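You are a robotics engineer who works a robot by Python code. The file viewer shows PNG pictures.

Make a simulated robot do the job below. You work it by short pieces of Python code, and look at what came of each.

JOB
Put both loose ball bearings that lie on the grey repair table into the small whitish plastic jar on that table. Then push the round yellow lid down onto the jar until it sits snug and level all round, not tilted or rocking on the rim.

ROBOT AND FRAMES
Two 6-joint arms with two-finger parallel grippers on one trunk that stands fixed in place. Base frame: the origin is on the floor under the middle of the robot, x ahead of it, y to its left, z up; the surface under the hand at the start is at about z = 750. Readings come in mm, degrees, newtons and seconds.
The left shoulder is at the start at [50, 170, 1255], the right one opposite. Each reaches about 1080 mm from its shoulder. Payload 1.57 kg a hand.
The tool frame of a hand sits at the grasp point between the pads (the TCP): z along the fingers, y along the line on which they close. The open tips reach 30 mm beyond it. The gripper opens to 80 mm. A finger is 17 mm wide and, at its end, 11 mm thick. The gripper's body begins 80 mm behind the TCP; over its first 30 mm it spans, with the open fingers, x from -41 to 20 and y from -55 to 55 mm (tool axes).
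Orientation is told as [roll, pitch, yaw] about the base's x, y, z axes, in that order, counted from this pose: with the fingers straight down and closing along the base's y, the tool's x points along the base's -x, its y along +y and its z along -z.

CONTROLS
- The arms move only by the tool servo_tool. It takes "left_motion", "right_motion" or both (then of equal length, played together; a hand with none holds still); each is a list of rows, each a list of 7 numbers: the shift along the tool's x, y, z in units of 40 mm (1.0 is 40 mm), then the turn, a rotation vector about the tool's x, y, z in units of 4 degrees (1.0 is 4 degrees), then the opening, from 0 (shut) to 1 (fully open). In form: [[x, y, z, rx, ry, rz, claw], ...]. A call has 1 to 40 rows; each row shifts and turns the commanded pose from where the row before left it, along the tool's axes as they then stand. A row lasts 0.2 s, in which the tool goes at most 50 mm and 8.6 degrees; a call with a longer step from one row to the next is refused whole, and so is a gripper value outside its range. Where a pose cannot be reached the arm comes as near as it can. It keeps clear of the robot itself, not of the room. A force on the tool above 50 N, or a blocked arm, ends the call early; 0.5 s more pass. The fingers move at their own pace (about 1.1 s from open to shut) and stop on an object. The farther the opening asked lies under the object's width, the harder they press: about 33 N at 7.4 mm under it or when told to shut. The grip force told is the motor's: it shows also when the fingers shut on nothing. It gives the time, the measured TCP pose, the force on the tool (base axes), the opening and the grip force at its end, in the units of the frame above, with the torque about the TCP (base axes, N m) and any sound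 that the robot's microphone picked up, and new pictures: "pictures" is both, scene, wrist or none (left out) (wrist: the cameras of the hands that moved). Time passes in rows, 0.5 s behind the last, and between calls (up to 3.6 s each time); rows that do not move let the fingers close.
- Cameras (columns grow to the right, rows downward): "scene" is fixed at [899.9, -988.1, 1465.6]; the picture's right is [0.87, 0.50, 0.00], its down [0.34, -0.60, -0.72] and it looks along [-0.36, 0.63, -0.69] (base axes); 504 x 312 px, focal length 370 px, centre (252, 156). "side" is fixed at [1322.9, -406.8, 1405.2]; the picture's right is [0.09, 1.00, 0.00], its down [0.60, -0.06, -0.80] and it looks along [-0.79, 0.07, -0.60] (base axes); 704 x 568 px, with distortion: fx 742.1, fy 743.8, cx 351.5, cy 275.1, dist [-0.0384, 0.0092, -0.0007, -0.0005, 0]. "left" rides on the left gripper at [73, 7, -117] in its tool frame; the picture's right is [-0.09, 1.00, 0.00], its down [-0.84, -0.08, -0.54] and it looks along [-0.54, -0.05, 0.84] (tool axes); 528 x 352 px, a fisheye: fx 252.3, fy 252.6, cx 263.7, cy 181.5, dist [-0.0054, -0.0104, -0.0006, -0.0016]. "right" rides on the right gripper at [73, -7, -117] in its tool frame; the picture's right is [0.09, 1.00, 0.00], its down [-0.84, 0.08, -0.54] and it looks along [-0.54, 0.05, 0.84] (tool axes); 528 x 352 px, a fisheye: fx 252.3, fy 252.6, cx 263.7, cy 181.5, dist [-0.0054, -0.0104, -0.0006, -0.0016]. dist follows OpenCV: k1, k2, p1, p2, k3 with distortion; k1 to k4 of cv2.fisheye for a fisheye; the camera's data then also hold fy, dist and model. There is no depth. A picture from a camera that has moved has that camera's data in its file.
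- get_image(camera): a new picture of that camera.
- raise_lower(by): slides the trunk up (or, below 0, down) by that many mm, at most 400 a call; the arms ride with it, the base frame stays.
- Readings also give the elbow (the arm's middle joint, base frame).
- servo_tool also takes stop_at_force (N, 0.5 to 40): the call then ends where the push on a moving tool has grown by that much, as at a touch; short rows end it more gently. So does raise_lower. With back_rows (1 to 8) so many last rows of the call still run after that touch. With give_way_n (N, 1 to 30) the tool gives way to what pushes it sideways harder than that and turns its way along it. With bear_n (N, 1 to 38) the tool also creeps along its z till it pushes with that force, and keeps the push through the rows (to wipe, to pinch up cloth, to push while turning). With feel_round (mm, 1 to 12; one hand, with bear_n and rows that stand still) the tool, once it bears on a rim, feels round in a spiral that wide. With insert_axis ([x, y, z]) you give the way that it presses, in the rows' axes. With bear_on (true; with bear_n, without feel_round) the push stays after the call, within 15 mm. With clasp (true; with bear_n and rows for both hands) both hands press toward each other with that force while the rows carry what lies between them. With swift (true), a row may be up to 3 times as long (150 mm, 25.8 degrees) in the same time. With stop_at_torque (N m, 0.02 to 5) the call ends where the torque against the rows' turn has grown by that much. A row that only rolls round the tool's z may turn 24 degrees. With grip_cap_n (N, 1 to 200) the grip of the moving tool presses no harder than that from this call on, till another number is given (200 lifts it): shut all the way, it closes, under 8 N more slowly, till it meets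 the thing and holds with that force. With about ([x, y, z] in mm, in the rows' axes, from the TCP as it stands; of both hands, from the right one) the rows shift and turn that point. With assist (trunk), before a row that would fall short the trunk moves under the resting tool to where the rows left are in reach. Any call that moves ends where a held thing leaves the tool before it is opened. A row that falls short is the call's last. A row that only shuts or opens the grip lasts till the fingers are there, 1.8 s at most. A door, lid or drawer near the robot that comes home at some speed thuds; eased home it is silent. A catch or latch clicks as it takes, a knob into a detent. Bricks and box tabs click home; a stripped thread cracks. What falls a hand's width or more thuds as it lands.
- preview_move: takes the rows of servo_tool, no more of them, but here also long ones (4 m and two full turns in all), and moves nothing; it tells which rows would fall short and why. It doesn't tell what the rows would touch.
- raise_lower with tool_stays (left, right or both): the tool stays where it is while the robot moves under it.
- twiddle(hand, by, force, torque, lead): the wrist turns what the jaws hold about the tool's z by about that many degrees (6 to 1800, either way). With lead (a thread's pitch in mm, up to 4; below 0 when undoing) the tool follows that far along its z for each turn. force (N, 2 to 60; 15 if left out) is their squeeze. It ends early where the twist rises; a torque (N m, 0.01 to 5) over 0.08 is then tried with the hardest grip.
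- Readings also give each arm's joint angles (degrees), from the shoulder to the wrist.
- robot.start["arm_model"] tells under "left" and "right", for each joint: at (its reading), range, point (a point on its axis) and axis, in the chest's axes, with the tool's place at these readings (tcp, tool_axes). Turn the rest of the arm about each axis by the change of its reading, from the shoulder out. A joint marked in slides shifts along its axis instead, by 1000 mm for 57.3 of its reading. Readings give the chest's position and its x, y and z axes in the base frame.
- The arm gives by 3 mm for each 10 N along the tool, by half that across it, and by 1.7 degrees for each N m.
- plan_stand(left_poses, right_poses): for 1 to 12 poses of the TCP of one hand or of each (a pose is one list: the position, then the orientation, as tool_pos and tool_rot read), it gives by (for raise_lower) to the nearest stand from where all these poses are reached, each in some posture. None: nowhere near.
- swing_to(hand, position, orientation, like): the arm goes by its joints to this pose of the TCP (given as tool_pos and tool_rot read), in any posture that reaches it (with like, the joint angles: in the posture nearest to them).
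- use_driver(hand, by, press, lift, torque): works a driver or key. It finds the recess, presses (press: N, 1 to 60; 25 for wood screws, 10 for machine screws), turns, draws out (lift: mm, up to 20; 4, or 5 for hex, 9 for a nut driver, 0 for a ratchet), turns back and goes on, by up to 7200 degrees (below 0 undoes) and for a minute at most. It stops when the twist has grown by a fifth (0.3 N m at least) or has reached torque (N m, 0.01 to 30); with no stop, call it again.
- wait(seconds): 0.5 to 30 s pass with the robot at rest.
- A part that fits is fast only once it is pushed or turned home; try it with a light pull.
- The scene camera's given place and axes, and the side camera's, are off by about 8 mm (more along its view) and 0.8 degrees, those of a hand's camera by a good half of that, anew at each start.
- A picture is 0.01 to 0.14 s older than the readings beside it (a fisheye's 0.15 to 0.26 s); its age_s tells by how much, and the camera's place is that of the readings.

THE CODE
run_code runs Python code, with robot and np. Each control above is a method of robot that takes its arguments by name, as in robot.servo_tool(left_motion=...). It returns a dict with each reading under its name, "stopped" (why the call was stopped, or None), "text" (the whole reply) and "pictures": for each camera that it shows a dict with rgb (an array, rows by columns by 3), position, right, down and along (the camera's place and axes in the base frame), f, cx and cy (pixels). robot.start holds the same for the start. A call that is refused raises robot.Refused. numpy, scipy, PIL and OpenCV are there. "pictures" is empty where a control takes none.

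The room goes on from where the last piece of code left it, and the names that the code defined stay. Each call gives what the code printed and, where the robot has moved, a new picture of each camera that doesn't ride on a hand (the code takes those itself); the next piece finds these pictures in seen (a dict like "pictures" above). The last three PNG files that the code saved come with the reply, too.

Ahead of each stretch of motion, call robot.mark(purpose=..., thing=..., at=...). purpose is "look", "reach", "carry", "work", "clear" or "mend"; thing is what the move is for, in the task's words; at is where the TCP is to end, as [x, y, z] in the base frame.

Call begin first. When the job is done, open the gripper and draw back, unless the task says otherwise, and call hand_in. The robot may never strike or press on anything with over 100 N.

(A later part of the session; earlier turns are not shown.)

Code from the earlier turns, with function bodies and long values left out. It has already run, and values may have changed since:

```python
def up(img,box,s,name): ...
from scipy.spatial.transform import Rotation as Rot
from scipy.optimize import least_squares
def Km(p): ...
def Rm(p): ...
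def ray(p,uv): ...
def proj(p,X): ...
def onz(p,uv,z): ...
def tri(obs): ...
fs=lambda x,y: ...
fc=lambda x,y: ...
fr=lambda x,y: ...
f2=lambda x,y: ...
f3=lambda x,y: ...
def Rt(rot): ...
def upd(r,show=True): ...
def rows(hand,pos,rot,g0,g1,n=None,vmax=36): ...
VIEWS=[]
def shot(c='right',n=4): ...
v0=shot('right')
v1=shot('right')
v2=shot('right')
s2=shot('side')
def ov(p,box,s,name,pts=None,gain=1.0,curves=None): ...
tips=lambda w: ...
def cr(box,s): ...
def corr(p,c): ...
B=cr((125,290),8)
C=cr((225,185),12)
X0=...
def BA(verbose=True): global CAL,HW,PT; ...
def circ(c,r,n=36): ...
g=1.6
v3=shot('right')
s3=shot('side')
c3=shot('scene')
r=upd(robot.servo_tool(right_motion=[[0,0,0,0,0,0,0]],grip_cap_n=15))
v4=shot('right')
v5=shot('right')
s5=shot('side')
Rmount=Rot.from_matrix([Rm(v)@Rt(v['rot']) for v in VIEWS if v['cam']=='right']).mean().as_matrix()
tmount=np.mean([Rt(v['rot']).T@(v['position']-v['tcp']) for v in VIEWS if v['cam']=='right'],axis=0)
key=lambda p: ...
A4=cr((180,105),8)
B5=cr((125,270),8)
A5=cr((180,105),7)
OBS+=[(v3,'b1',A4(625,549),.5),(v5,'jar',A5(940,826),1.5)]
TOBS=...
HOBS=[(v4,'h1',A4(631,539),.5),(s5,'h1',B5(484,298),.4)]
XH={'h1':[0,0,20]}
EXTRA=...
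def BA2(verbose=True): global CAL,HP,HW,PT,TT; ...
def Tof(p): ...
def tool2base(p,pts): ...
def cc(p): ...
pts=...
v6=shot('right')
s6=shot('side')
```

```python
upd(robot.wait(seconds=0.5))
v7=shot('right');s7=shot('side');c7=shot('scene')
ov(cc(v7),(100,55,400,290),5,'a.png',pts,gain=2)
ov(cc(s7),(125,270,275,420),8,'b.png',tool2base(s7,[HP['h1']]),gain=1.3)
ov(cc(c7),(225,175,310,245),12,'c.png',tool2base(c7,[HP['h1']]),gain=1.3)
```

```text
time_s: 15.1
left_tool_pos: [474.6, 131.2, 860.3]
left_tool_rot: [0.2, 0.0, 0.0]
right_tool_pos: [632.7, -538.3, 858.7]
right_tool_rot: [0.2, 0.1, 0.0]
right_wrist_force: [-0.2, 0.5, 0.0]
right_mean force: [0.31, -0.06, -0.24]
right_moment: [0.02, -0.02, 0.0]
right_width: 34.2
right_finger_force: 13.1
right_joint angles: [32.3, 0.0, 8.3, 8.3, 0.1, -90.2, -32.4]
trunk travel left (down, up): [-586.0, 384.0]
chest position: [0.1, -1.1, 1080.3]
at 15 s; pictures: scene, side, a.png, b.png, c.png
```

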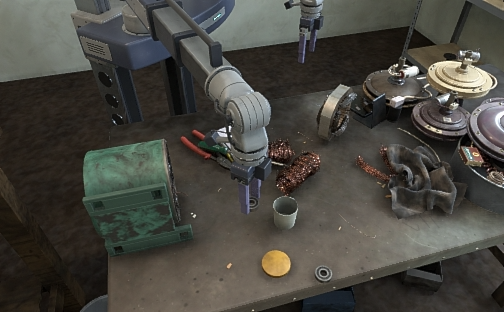

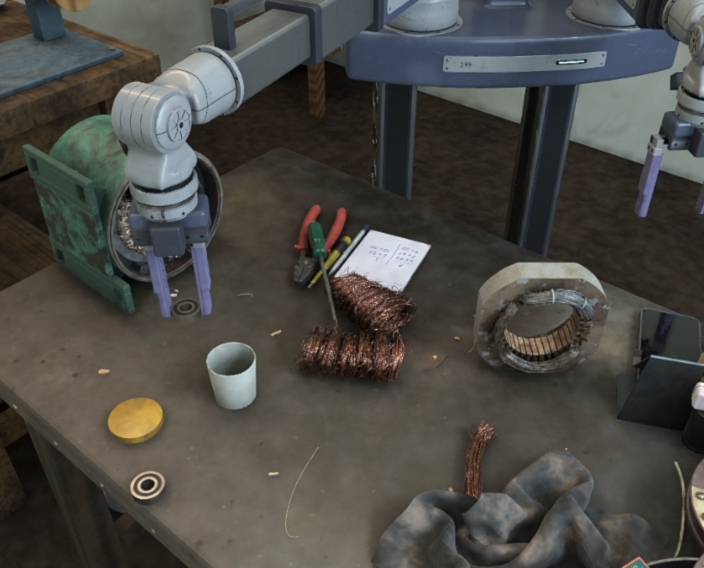

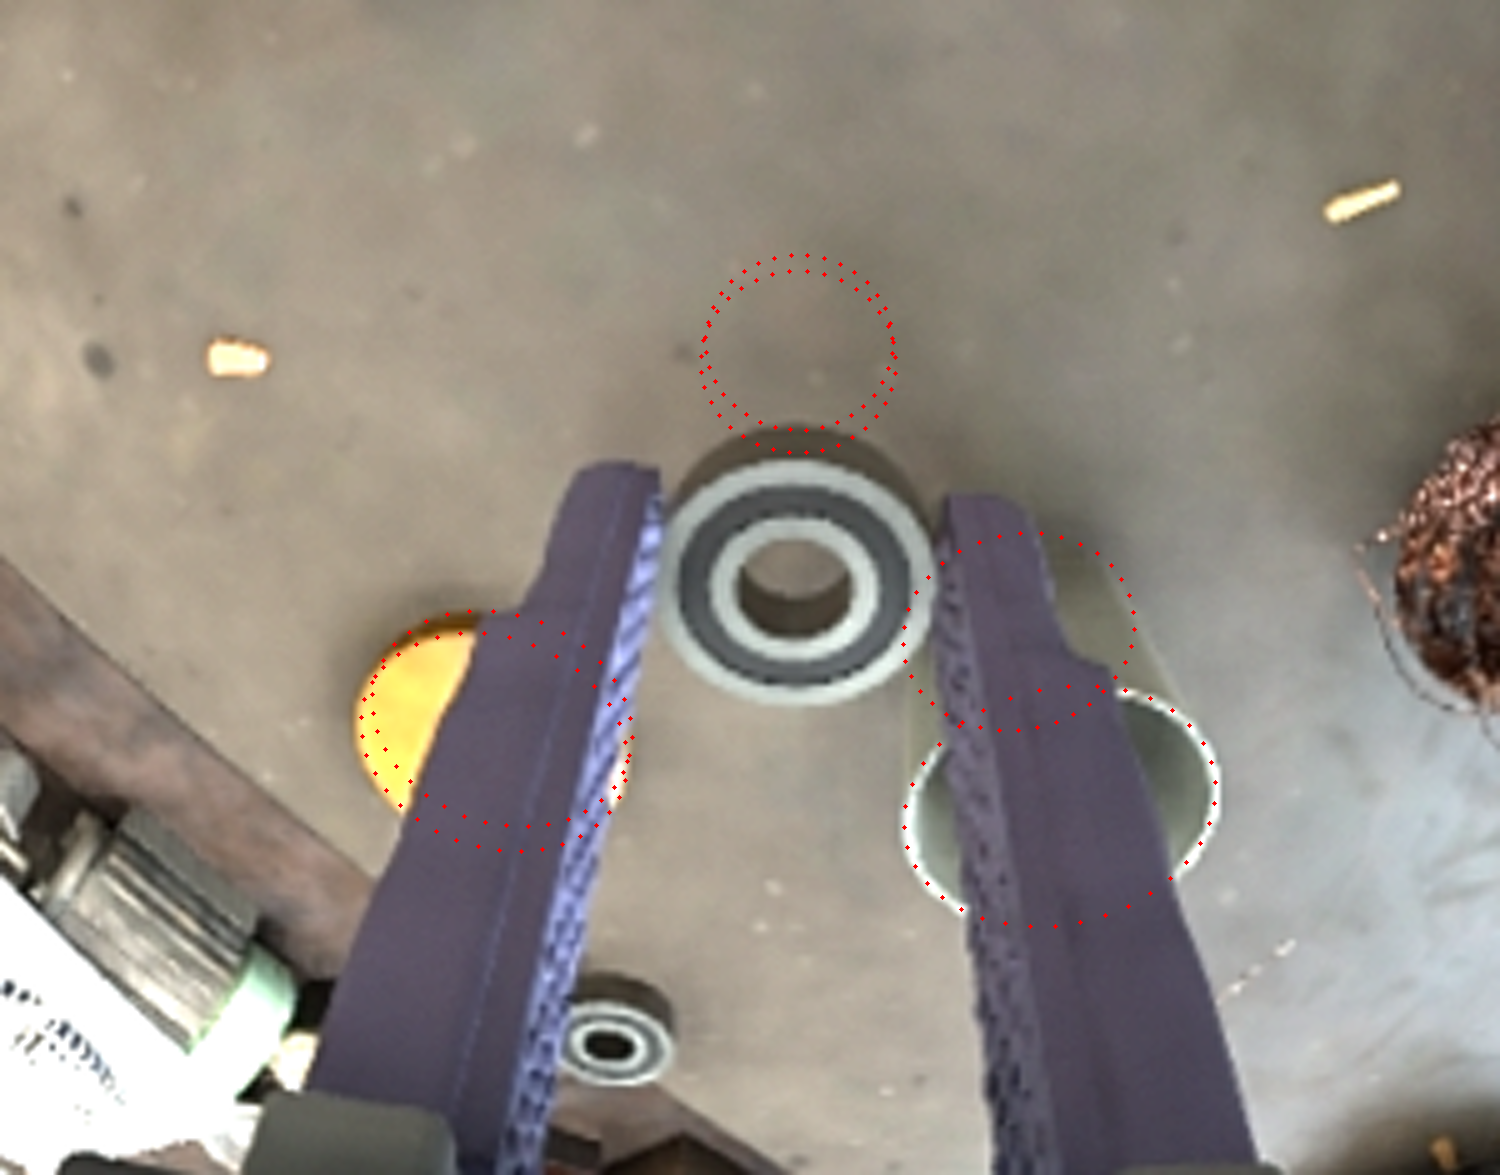

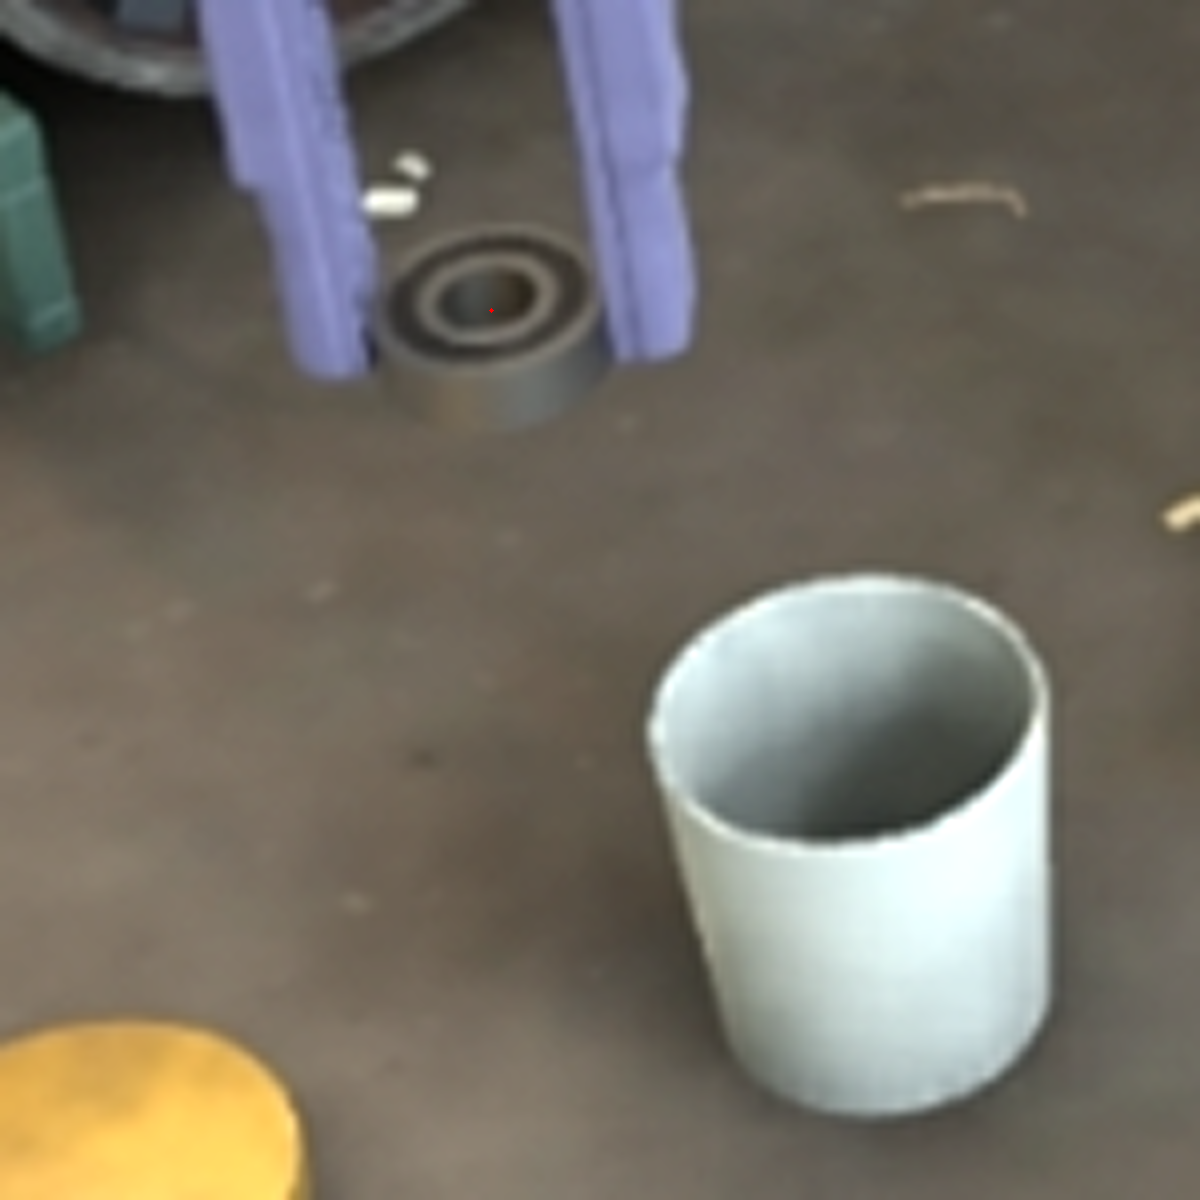

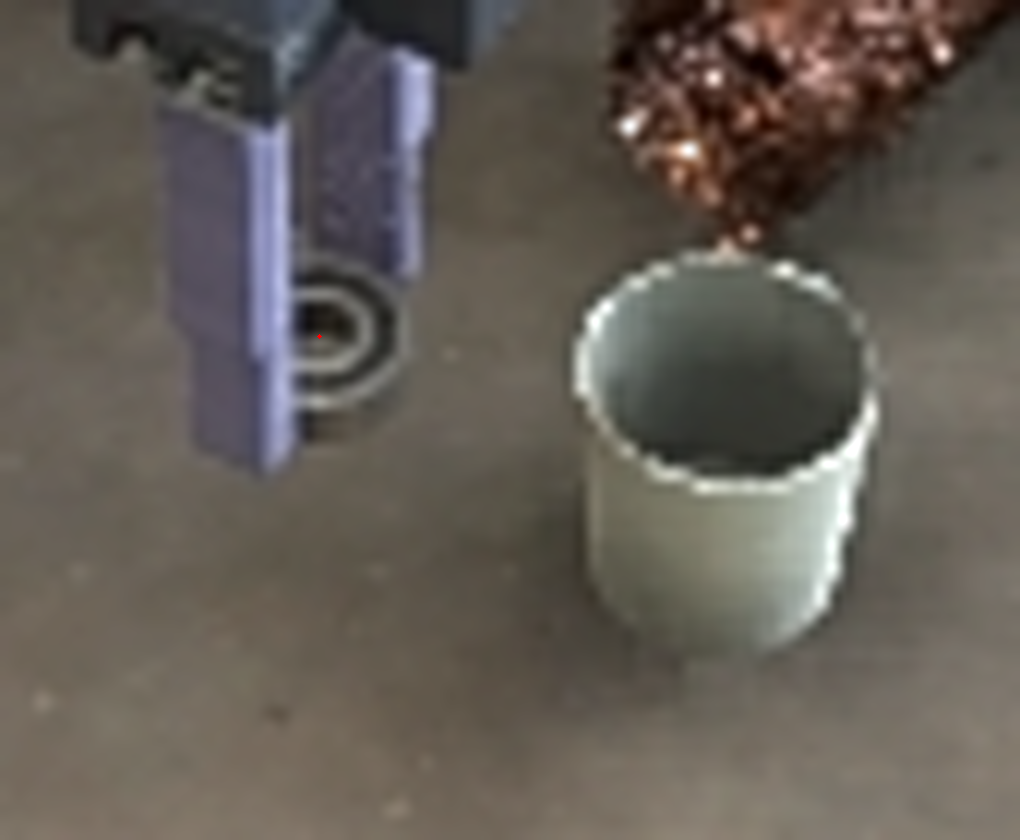

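```python
A7=cr((100,55),5);C7=cr((225,175),12)
OBS=[o for o in OBS if o[0] is not v2 and o[0] is not v5]
OBS+=[(v7,'c1',A7(238,358),.6),(v7,'c2',A7(1362,202),.6),(v7,'b2',A7(610,1045),.5)]
HOBS=[(v4,'h1',A4(631,539),.5),(s7,'h1',B5(487,299),.4),(c7,'h1',C7(321,328),.4)]
BA2()
tgt=PT['jar'][:2]+[HP['h1'][0],0]
robot.mark(purpose='carry',thing='first ball bearing, into the jar',at=[*tgt,841])
upd(robot.servo_tool(right_motion=rows('right',tgt,None,0,0,n=5)))
v8=shot('right');s8=shot('side');c8=shot('scene')
upd(robot.raise_lower(by=PT['jar'][2]+33-860,stop_at_force=3))
v9=shot('right');s9=shot('side');c9=shot('scene')
pts=circ(PT['jar'],28)
ov(cc(v9),(180,95,350,220),8,'a.png',pts,gain=2)
ov(cc(s9),(160,290,300,420),8,'b.png',tool2base(s9,[HP['h1']]),gain=1.1)
ov(cc(c9),(245,175,330,245),12,'c.png',tool2base(c9,[HP['h1']]),gain=1.3)
```

```text
right [ 3.21 -5.43  1.03 -0.03 -0.14  0.34]
side [ 2.14 -0.1   4.38  0.47  0.03  0.08]
scene [ 0.17 -2.97  6.72 -0.25  0.32 -0.37]
b1 [ 634.7 -538.3  760.7] [0.5 0.4 0.4]
b2 [ 825.9 -572.3  760.7] [0.8 0.8 0.4]
c1 [ 643.6 -649.9  751.6] [0.7 0.6 0.7]
c2 [ 591.3 -436.9  751.5] [0.7 0.7 0.7]
jar [ 694.1 -485.7  807.4] [0.6 0.5 0.7]
lid [ 729.5 -598.   758.5] [0.7 0.6 0.7]
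{'h1': array([-2.2, -0. , 20. ])}
[[-0.1   0.05 -0.12  0.01  0.01  0.01]
 [ 0.    0.    0.    0.   -0.    0.  ]
 [ 0.03  0.17  0.02  0.   -0.   -0.  ]
 [ 0.21 -0.15  0.02 -0.01  0.01 -0.  ]
 [-0.17 -0.03  0.19  0.    0.    0.  ]
 [ 0.04 -0.08  0.22 -0.01 -0.02 -0.  ]]
hw 8.036168181063788 res [0.3 0.3 1.6 0.4 0.3 0.6 0.3 0.2 0.5 0.2 0.5 0.7 0.8 1.6 0.7 0.2 0.4 0.3
 1.  0.4 0.1 0.7 0.5 0.4 0.4 0.2 0.7 0.6 0.6 0.4 0.9 0.3 0.3 0.4 0.9 1.3
 0.7 0.5 0.7 0.1 0.2 0.6 0.5 0.8 1.2 0.5 0.3 1.2]
time_s: 16.5
left_tool_pos: [474.7, 131.3, 860.2]
left_tool_rot: [0.2, 0.0, 0.0]
right_tool_pos: [692.0, -485.1, 859.2]
right_tool_rot: [0.2, 0.1, 0.0]
right_wrist_force: [0.3, -0.2, -0.8]
right_moment: [0.0, 0.0, 0.01]
right_width: 34.2
right_finger_force: 12.6
right_joint angles: [26.2, 0.0, 9.0, 9.0, 0.1, -90.1, -26.2]
right joints allow a turn about the tool's z of: [190.0, -140.0]
trunk travel left (down, up): [-586.0, 384.0]
chest position: [0.2, -1.0, 1080.4]
time_s: 18.2
left_tool_pos: [473.7, 130.2, 840.9]
left_tool_rot: [0.2, 0.0, 0.0]
right_tool_pos: [692.9, -484.9, 841.0]
right_tool_rot: [0.2, 0.1, 0.0]
right_wrist_force: [0.2, -0.4, -1.3]
right_moment: [0.01, -0.01, -0.01]
right_width: 34.2
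right_finger_force: 13.0
right_joint angles: [26.2, 0.0, 9.0, 9.0, 0.2, -90.1, -26.2]
trunk travel left (down, up): [-566.0, 404.0]
chest position: [0.6, -0.6, 1060.6]
at 18 s; pictures: scene, side, a.png, b.png, c.png
```

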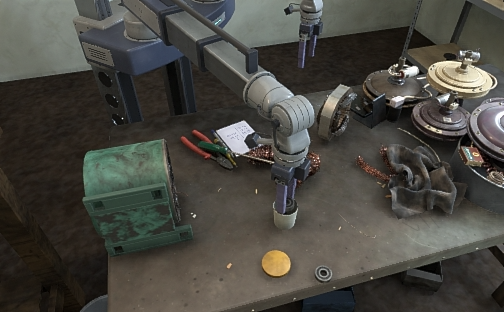

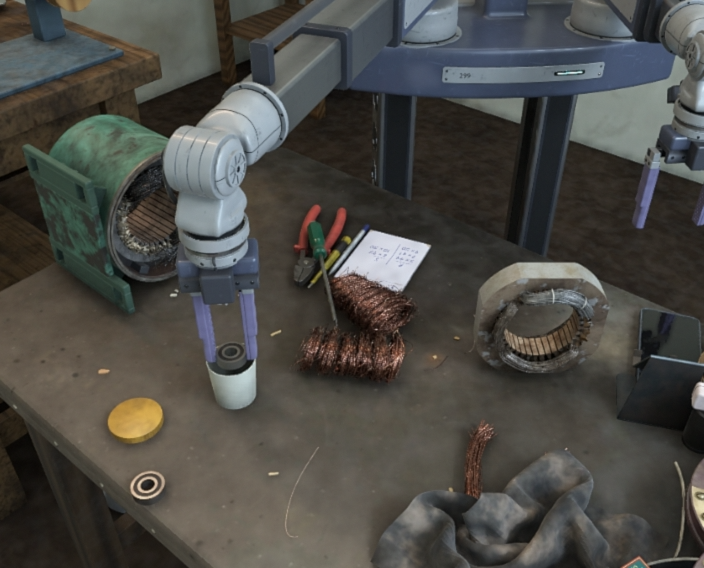

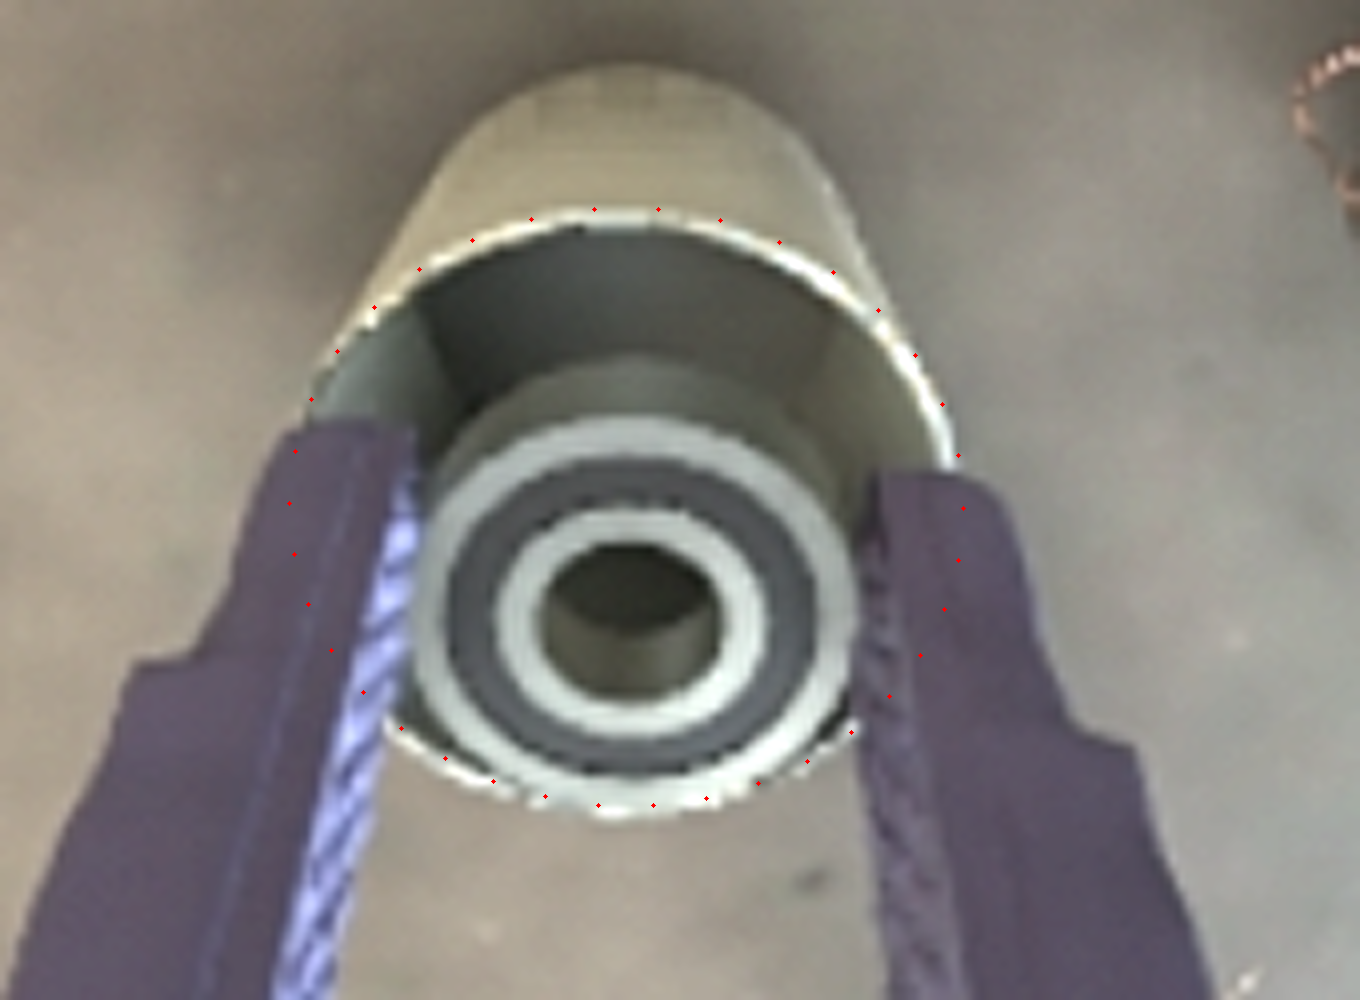

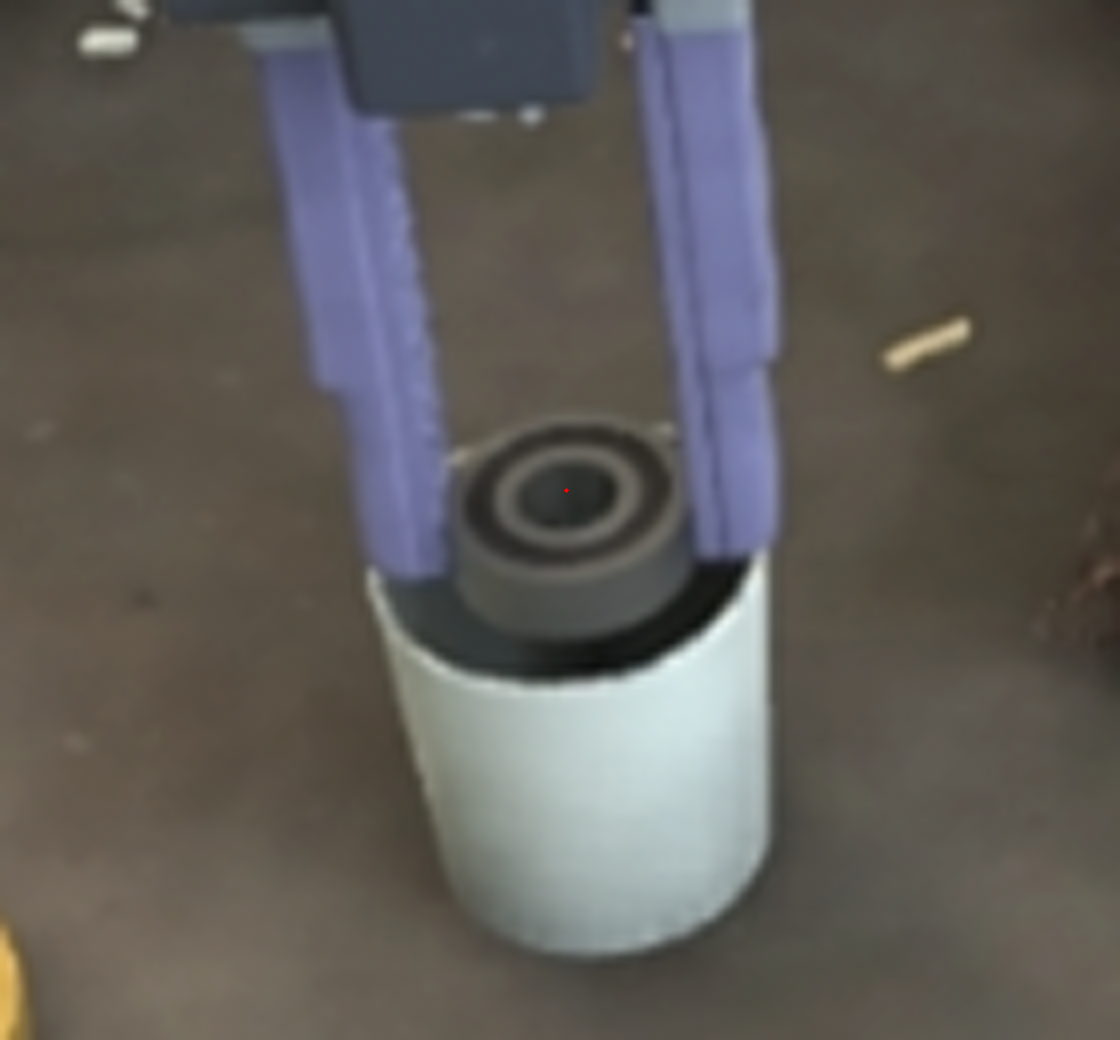

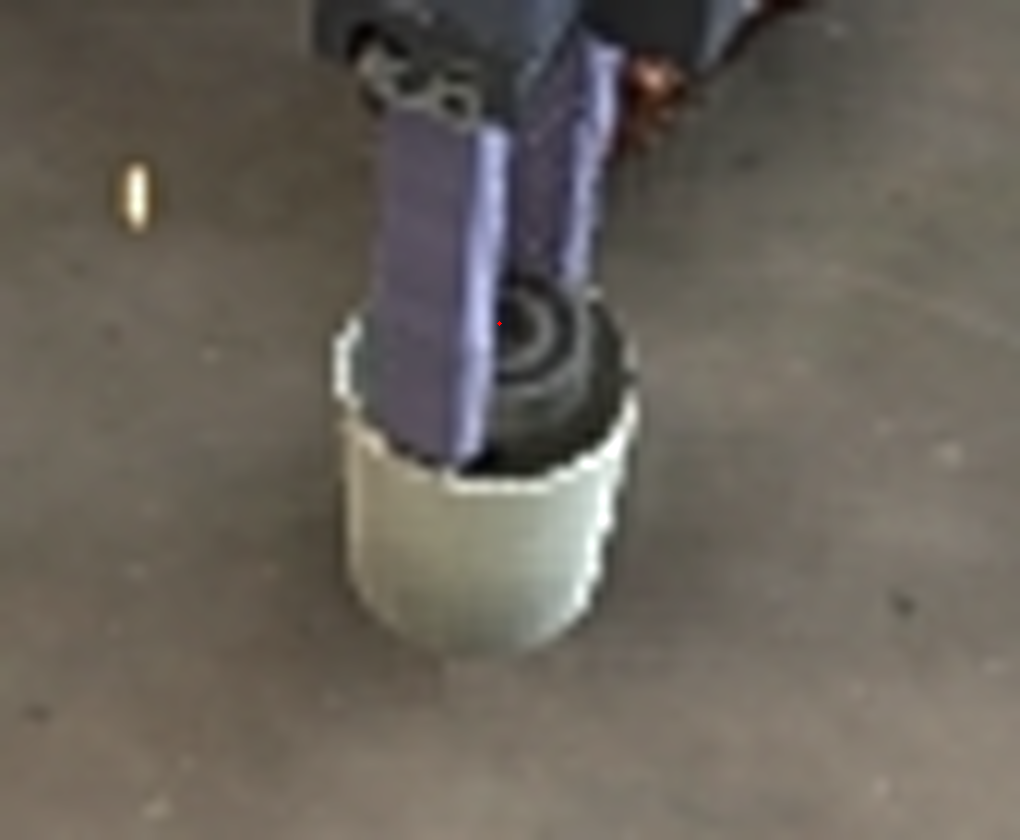

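```python
robot.mark(purpose='clear',thing='first ball bearing',at=[692,-485.7,841])
upd(robot.servo_tool(right_motion=[[0,0,0,0,0,0,0.65]]))
v10=shot('right');s10=shot('side');c10=shot('scene')
ov(cc(v10),(180,95,350,220),8,'a.png',pts,gain=2.5)
ov(cc(s10),(160,290,300,420),8,'b.png',pts,gain=1.1)
b2=PT['b2'];ang=np.degrees(np.arctan2(b2[1]+170,b2[0]-50));u=np.array([np.cos(np.radians(ang)),np.sin(np.radians(ang))])
print(ang,np.linalg.norm(b2[:2]-[50,-170]))
for lean in (0,1,2):
    t=b2[:2]-u*25*np.sin(np.radians(lean))
    for ex in (0,3,6):
        print(lean,ex,robot.preview_move(right_motion=rows('right',t+ex*u,[0,-lean,ang],.65,.65))['text'])
```

```text
time_s: 19.2
left_tool_pos: [473.6, 130.3, 840.9]
left_tool_rot: [0.2, 0.0, 0.0]
right_tool_pos: [692.6, -484.4, 841.0]
right_tool_rot: [0.1, 0.0, 0.0]
right_wrist_force: [0.8, -0.2, 0.4]
right_mean force: [0.08, -0.04, -0.09]
right_moment: [-0.02, 0.02, -0.03]
right_width: 52.4
right_finger_force: 0.1
right_joint angles: [26.1, 0.0, 9.0, 9.0, 0.1, -90.0, -26.1]
right joints allow a turn about the tool's z of: [190.0, -140.0]
trunk travel left (down, up): [-566.0, 404.0]
chest position: [0.6, -0.6, 1060.6]
-27.407855376544845 874.04049315932
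0 0 every row is in reach
0 3 right hand would fall short: row 7 (row 7: joint 2, 3 at its end (1 is at the shoulder); short by 4.0 mm and 0.0 degrees; no clear posture reaches the last pose from here; with assist the robot looks for a place from which the rows are in reach)
0 6 right hand would fall short: row 7 (row 7: joint 2, 3 at its end (1 is at the shoulder); short by 7.0 mm and 1.0 degrees; no clear posture reaches the last pose from here; with assist the robot looks for a place from which the rows are in reach)
1 0 every row is in reach
1 3 every row is in reach
1 6 every row is in reach
2 0 every row is in reach
2 3 every row is in reach
2 6 every row is in reach
at 19 s; pictures: scene, side, a.png, b.png
```

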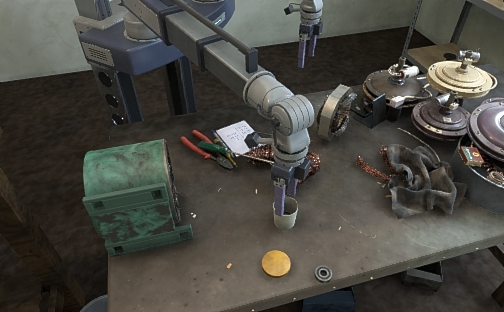

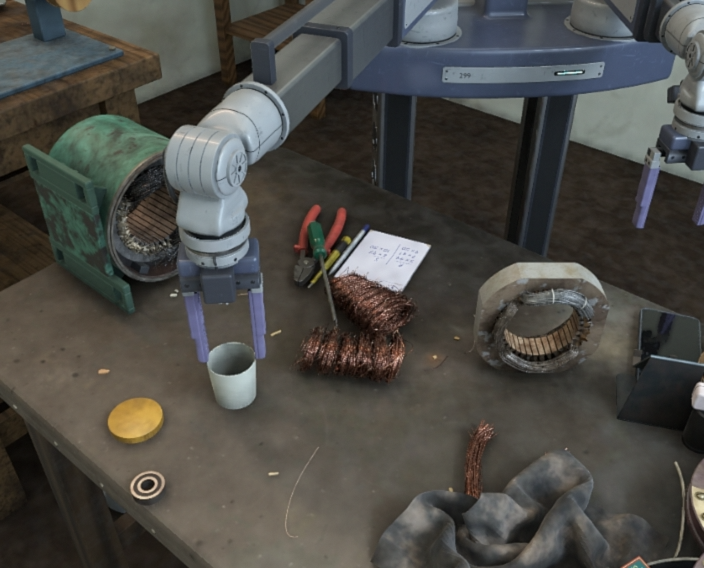

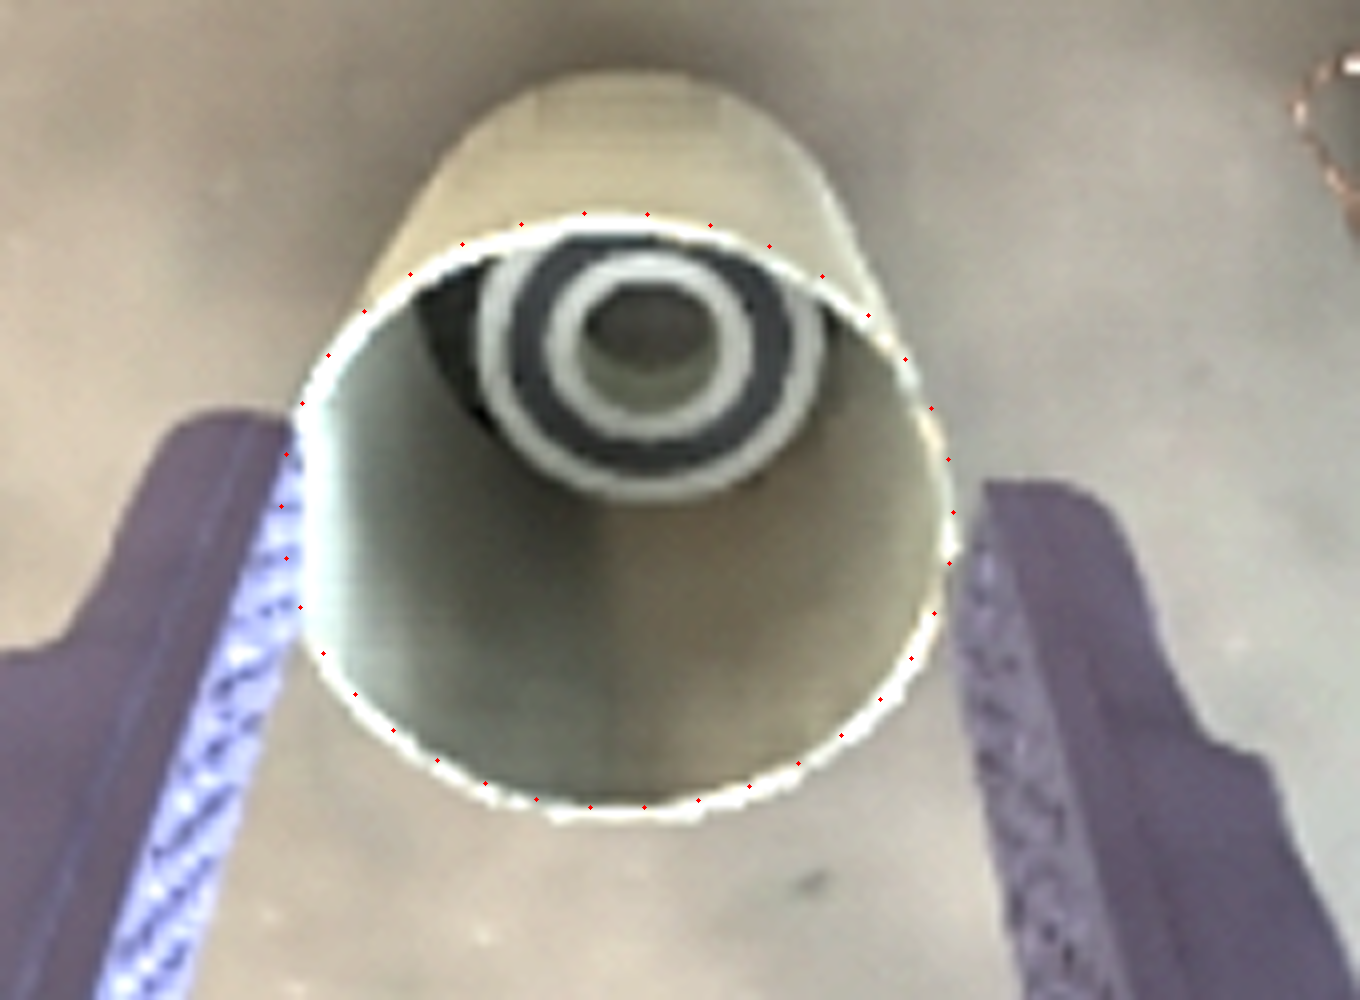

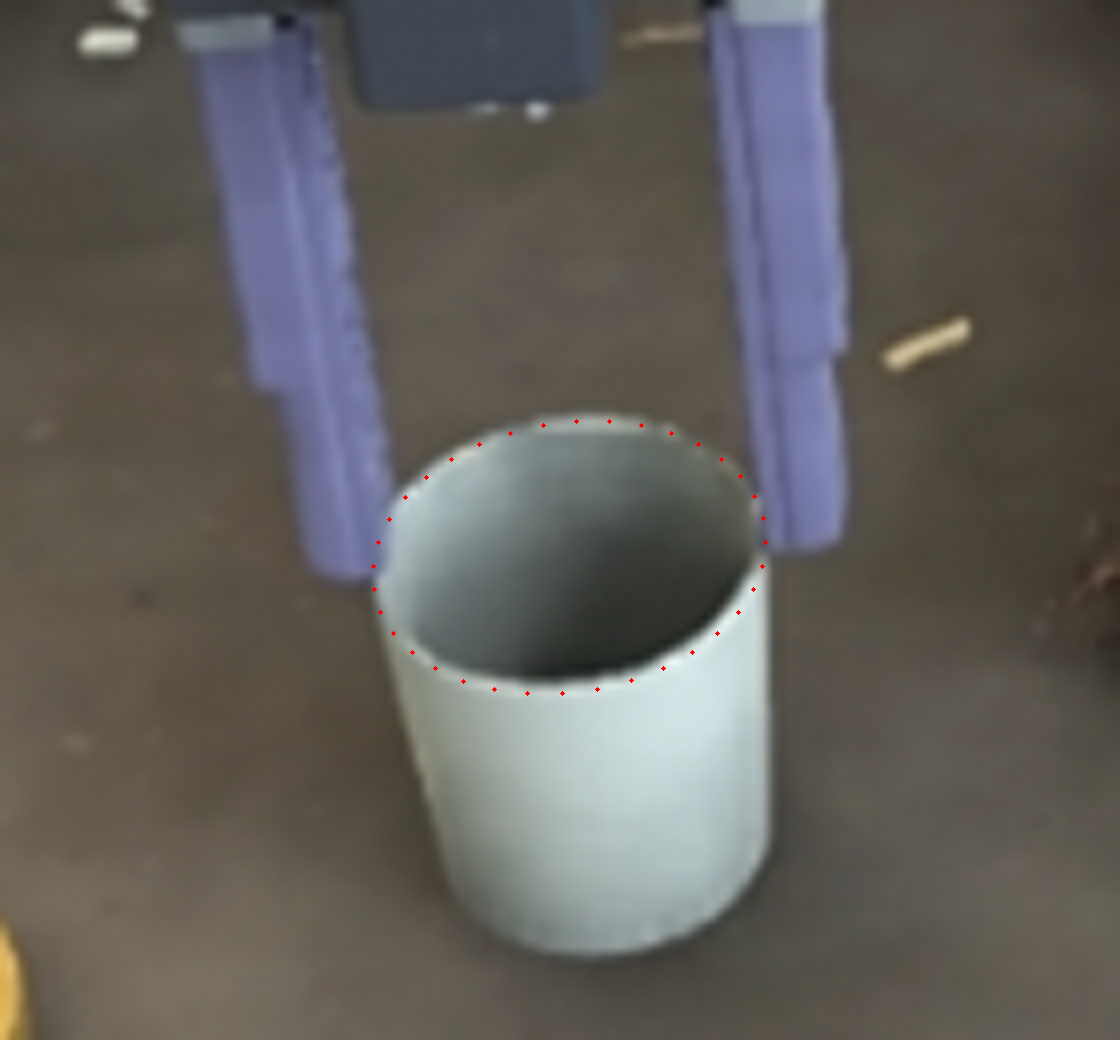

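```python
lean=1.5;t=b2[:2]-u*25*np.sin(np.radians(lean))
robot.mark(purpose='reach',thing='second ball bearing',at=[*t,782.5])
upd(robot.raise_lower(by=12),False)
upd(robot.servo_tool(right_motion=rows('right',t,[0,-lean,ang],.65,.65,n=8)))
v11=shot('right');s11=shot('side');c11=shot('scene')
ov(cc(v11),(150,0,400,200),5,'a.png',np.r_[circ(PT['b2'],17.5),circ(PT['jar'],28),circ(PT['lid'],31)],gain=2)
ov(cc(s11),(80,380,220,520),8,'b.png',tool2base(s11,tips(55.4)),gain=1.1)
print(onz(cc(v11),[[263,116]],761))
```

```text
time_s: 21.9
left_tool_pos: [474.8, 131.0, 852.7]
left_tool_rot: [0.2, 0.1, 0.0]
right_tool_pos: [827.4, -572.1, 853.1]
right_tool_rot: [-0.2, -1.5, -27.2]
right_wrist_force: [0.5, 0.0, -0.2]
right_moment: [0.03, 0.04, -0.03]
right_width: 52.4
right_finger_force: 0.0
right_joint angles: [27.4, 0.0, 13.4, 13.4, -0.2, -88.4, 0.0]
right joints allow a turn about the tool's z of: [170.0, -170.0]
trunk travel left (down, up): [-578.0, 392.0]
chest position: [0.1, -0.3, 1072.8]
[[ 819.67155941 -567.73437096  761.        ]]
at 22 s; pictures: scene, side, a.png, b.png
```

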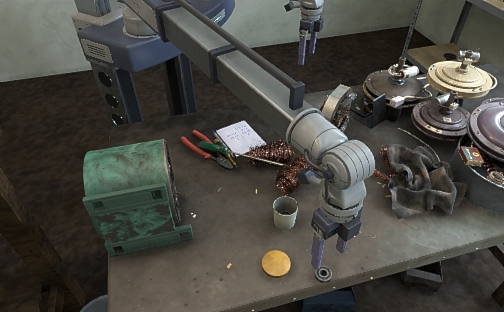

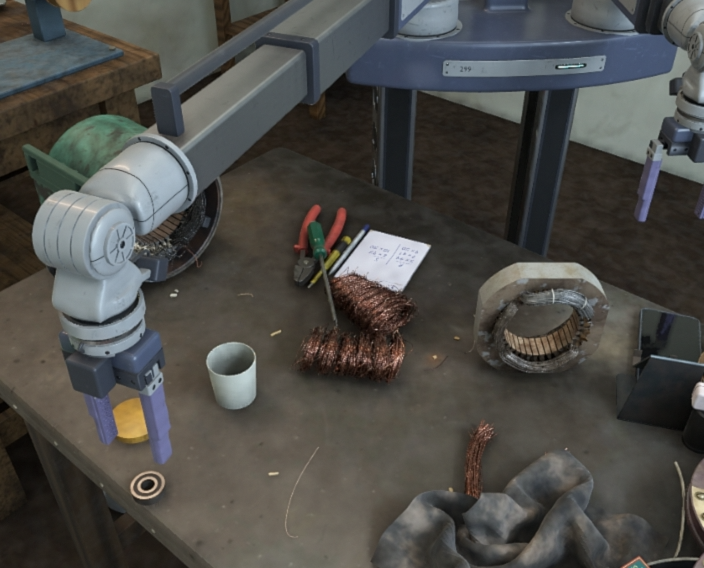

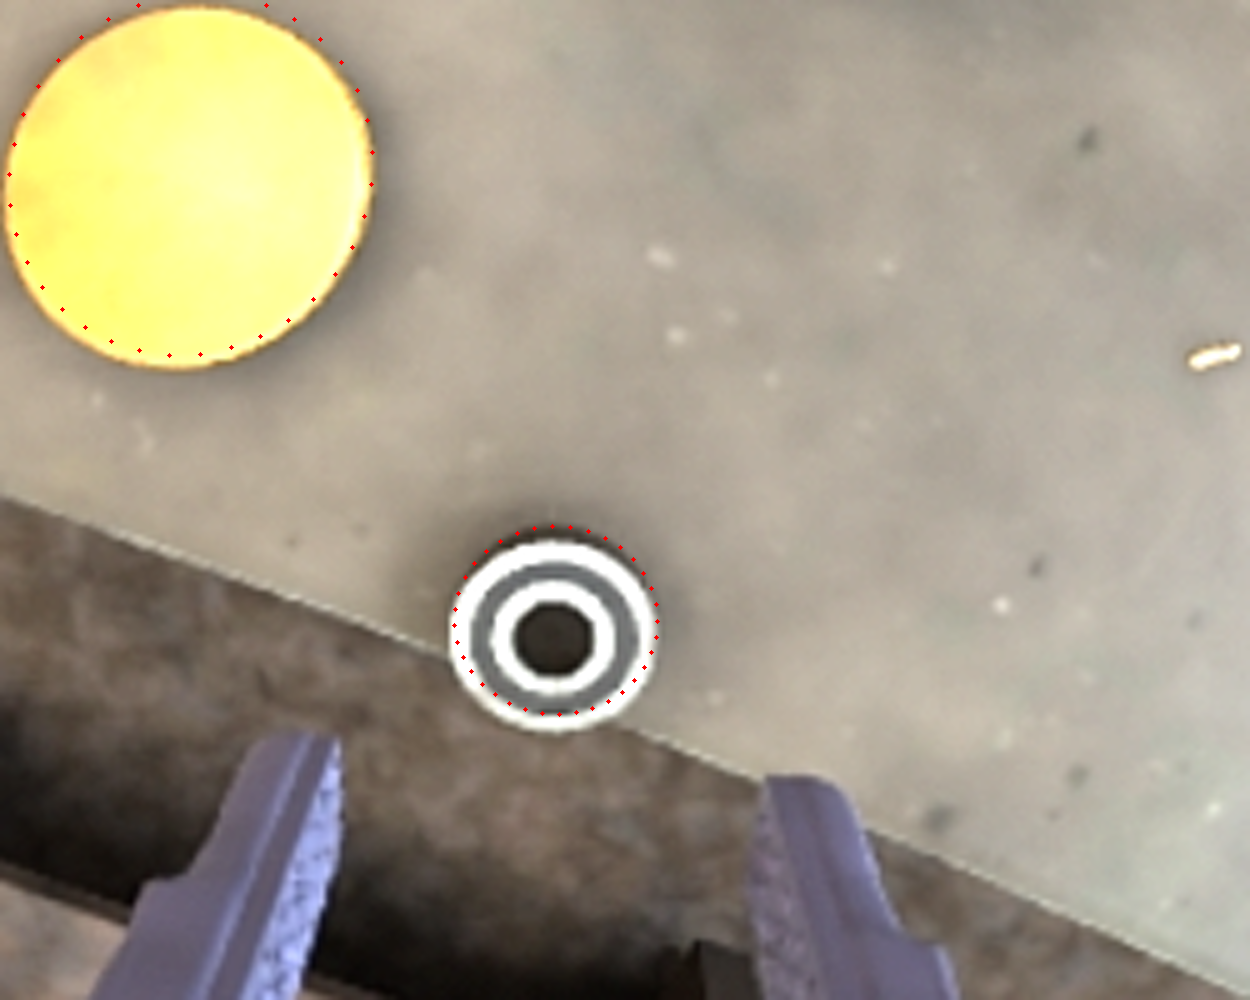

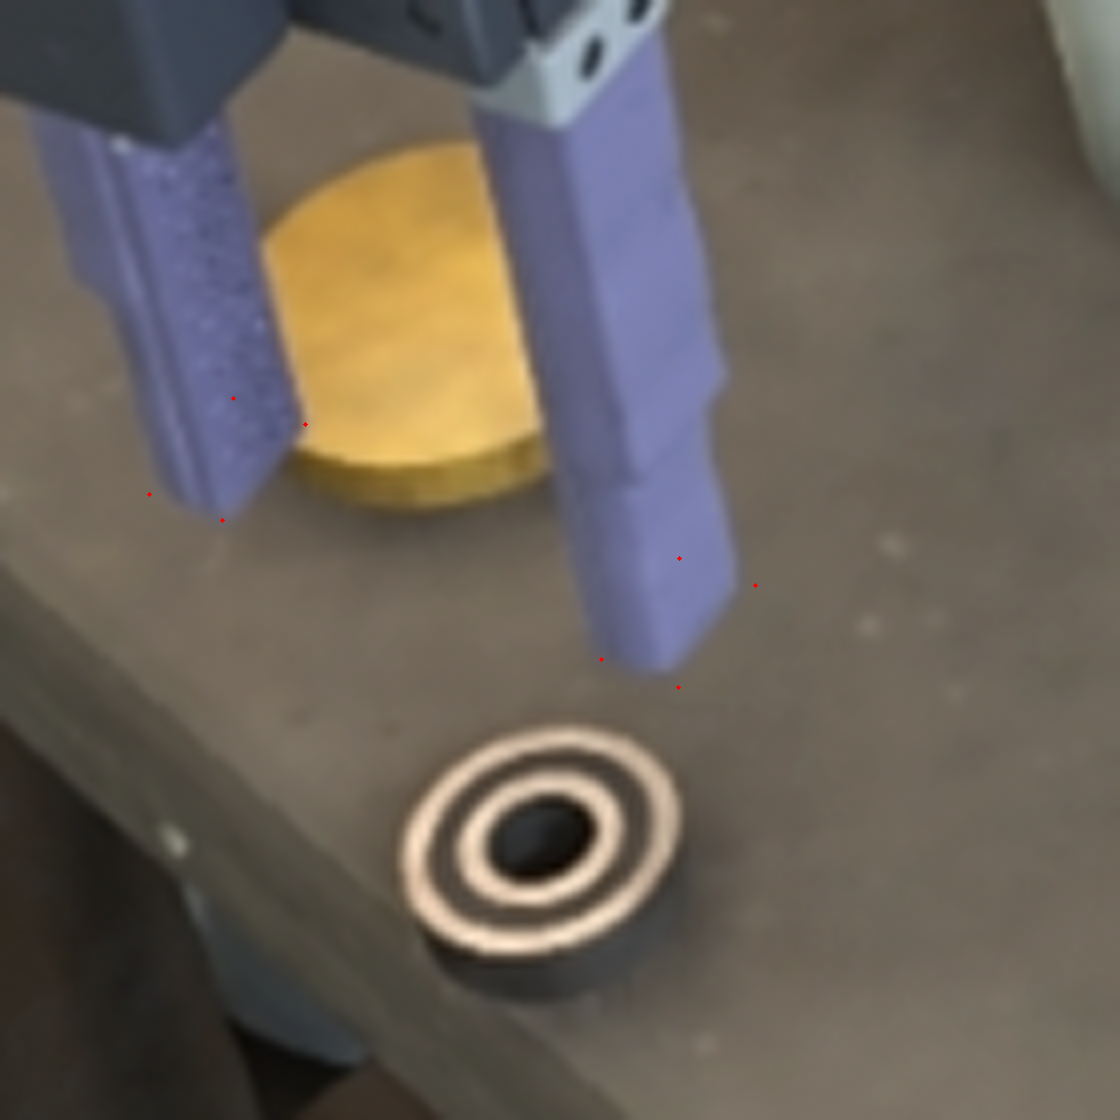

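```python
A11=cr((150,0),5)
print(onz(cc(v11),[A11(554,638)],760.7),tool2base(v11,[0,0,25]))
upd(robot.raise_lower(by=-70,stop_at_force=5))
v12=shot('right');s12=shot('side');c12=shot('scene')
ov(cc(v12),(180,105,350,210),8,'a.png',tool2base(v12,circ([0,0,21.5],17.5)),gain=1.6)
ov(cc(s12),(80,400,220,540),8,'b.png',tool2base(s12,tips(55.4)),gain=1.1)
```

```text
[[ 828.56109533 -573.67904755  760.7       ]] [ 827.38614157 -572.7331436   827.80515823]
time_s: 26.9
left_tool_pos: [473.9, 131.5, 783.5]
left_tool_rot: [0.2, 0.1, 0.0]
right_tool_pos: [827.5, -573.8, 782.9]
right_tool_rot: [-0.2, -1.6, -27.2]
right_wrist_force: [-0.1, -0.1, -0.8]
right_moment: [-0.01, 0.01, -0.02]
right_width: 52.4
right_finger_force: 0.0
right_joint angles: [27.3, 0.0, 13.4, 13.4, -0.2, -88.4, -0.1]
trunk travel left (down, up): [-508.0, 462.0]
chest position: [1.2, -0.1, 1003.4]
at 27 s; pictures: scene, side, a.png, b.png
```

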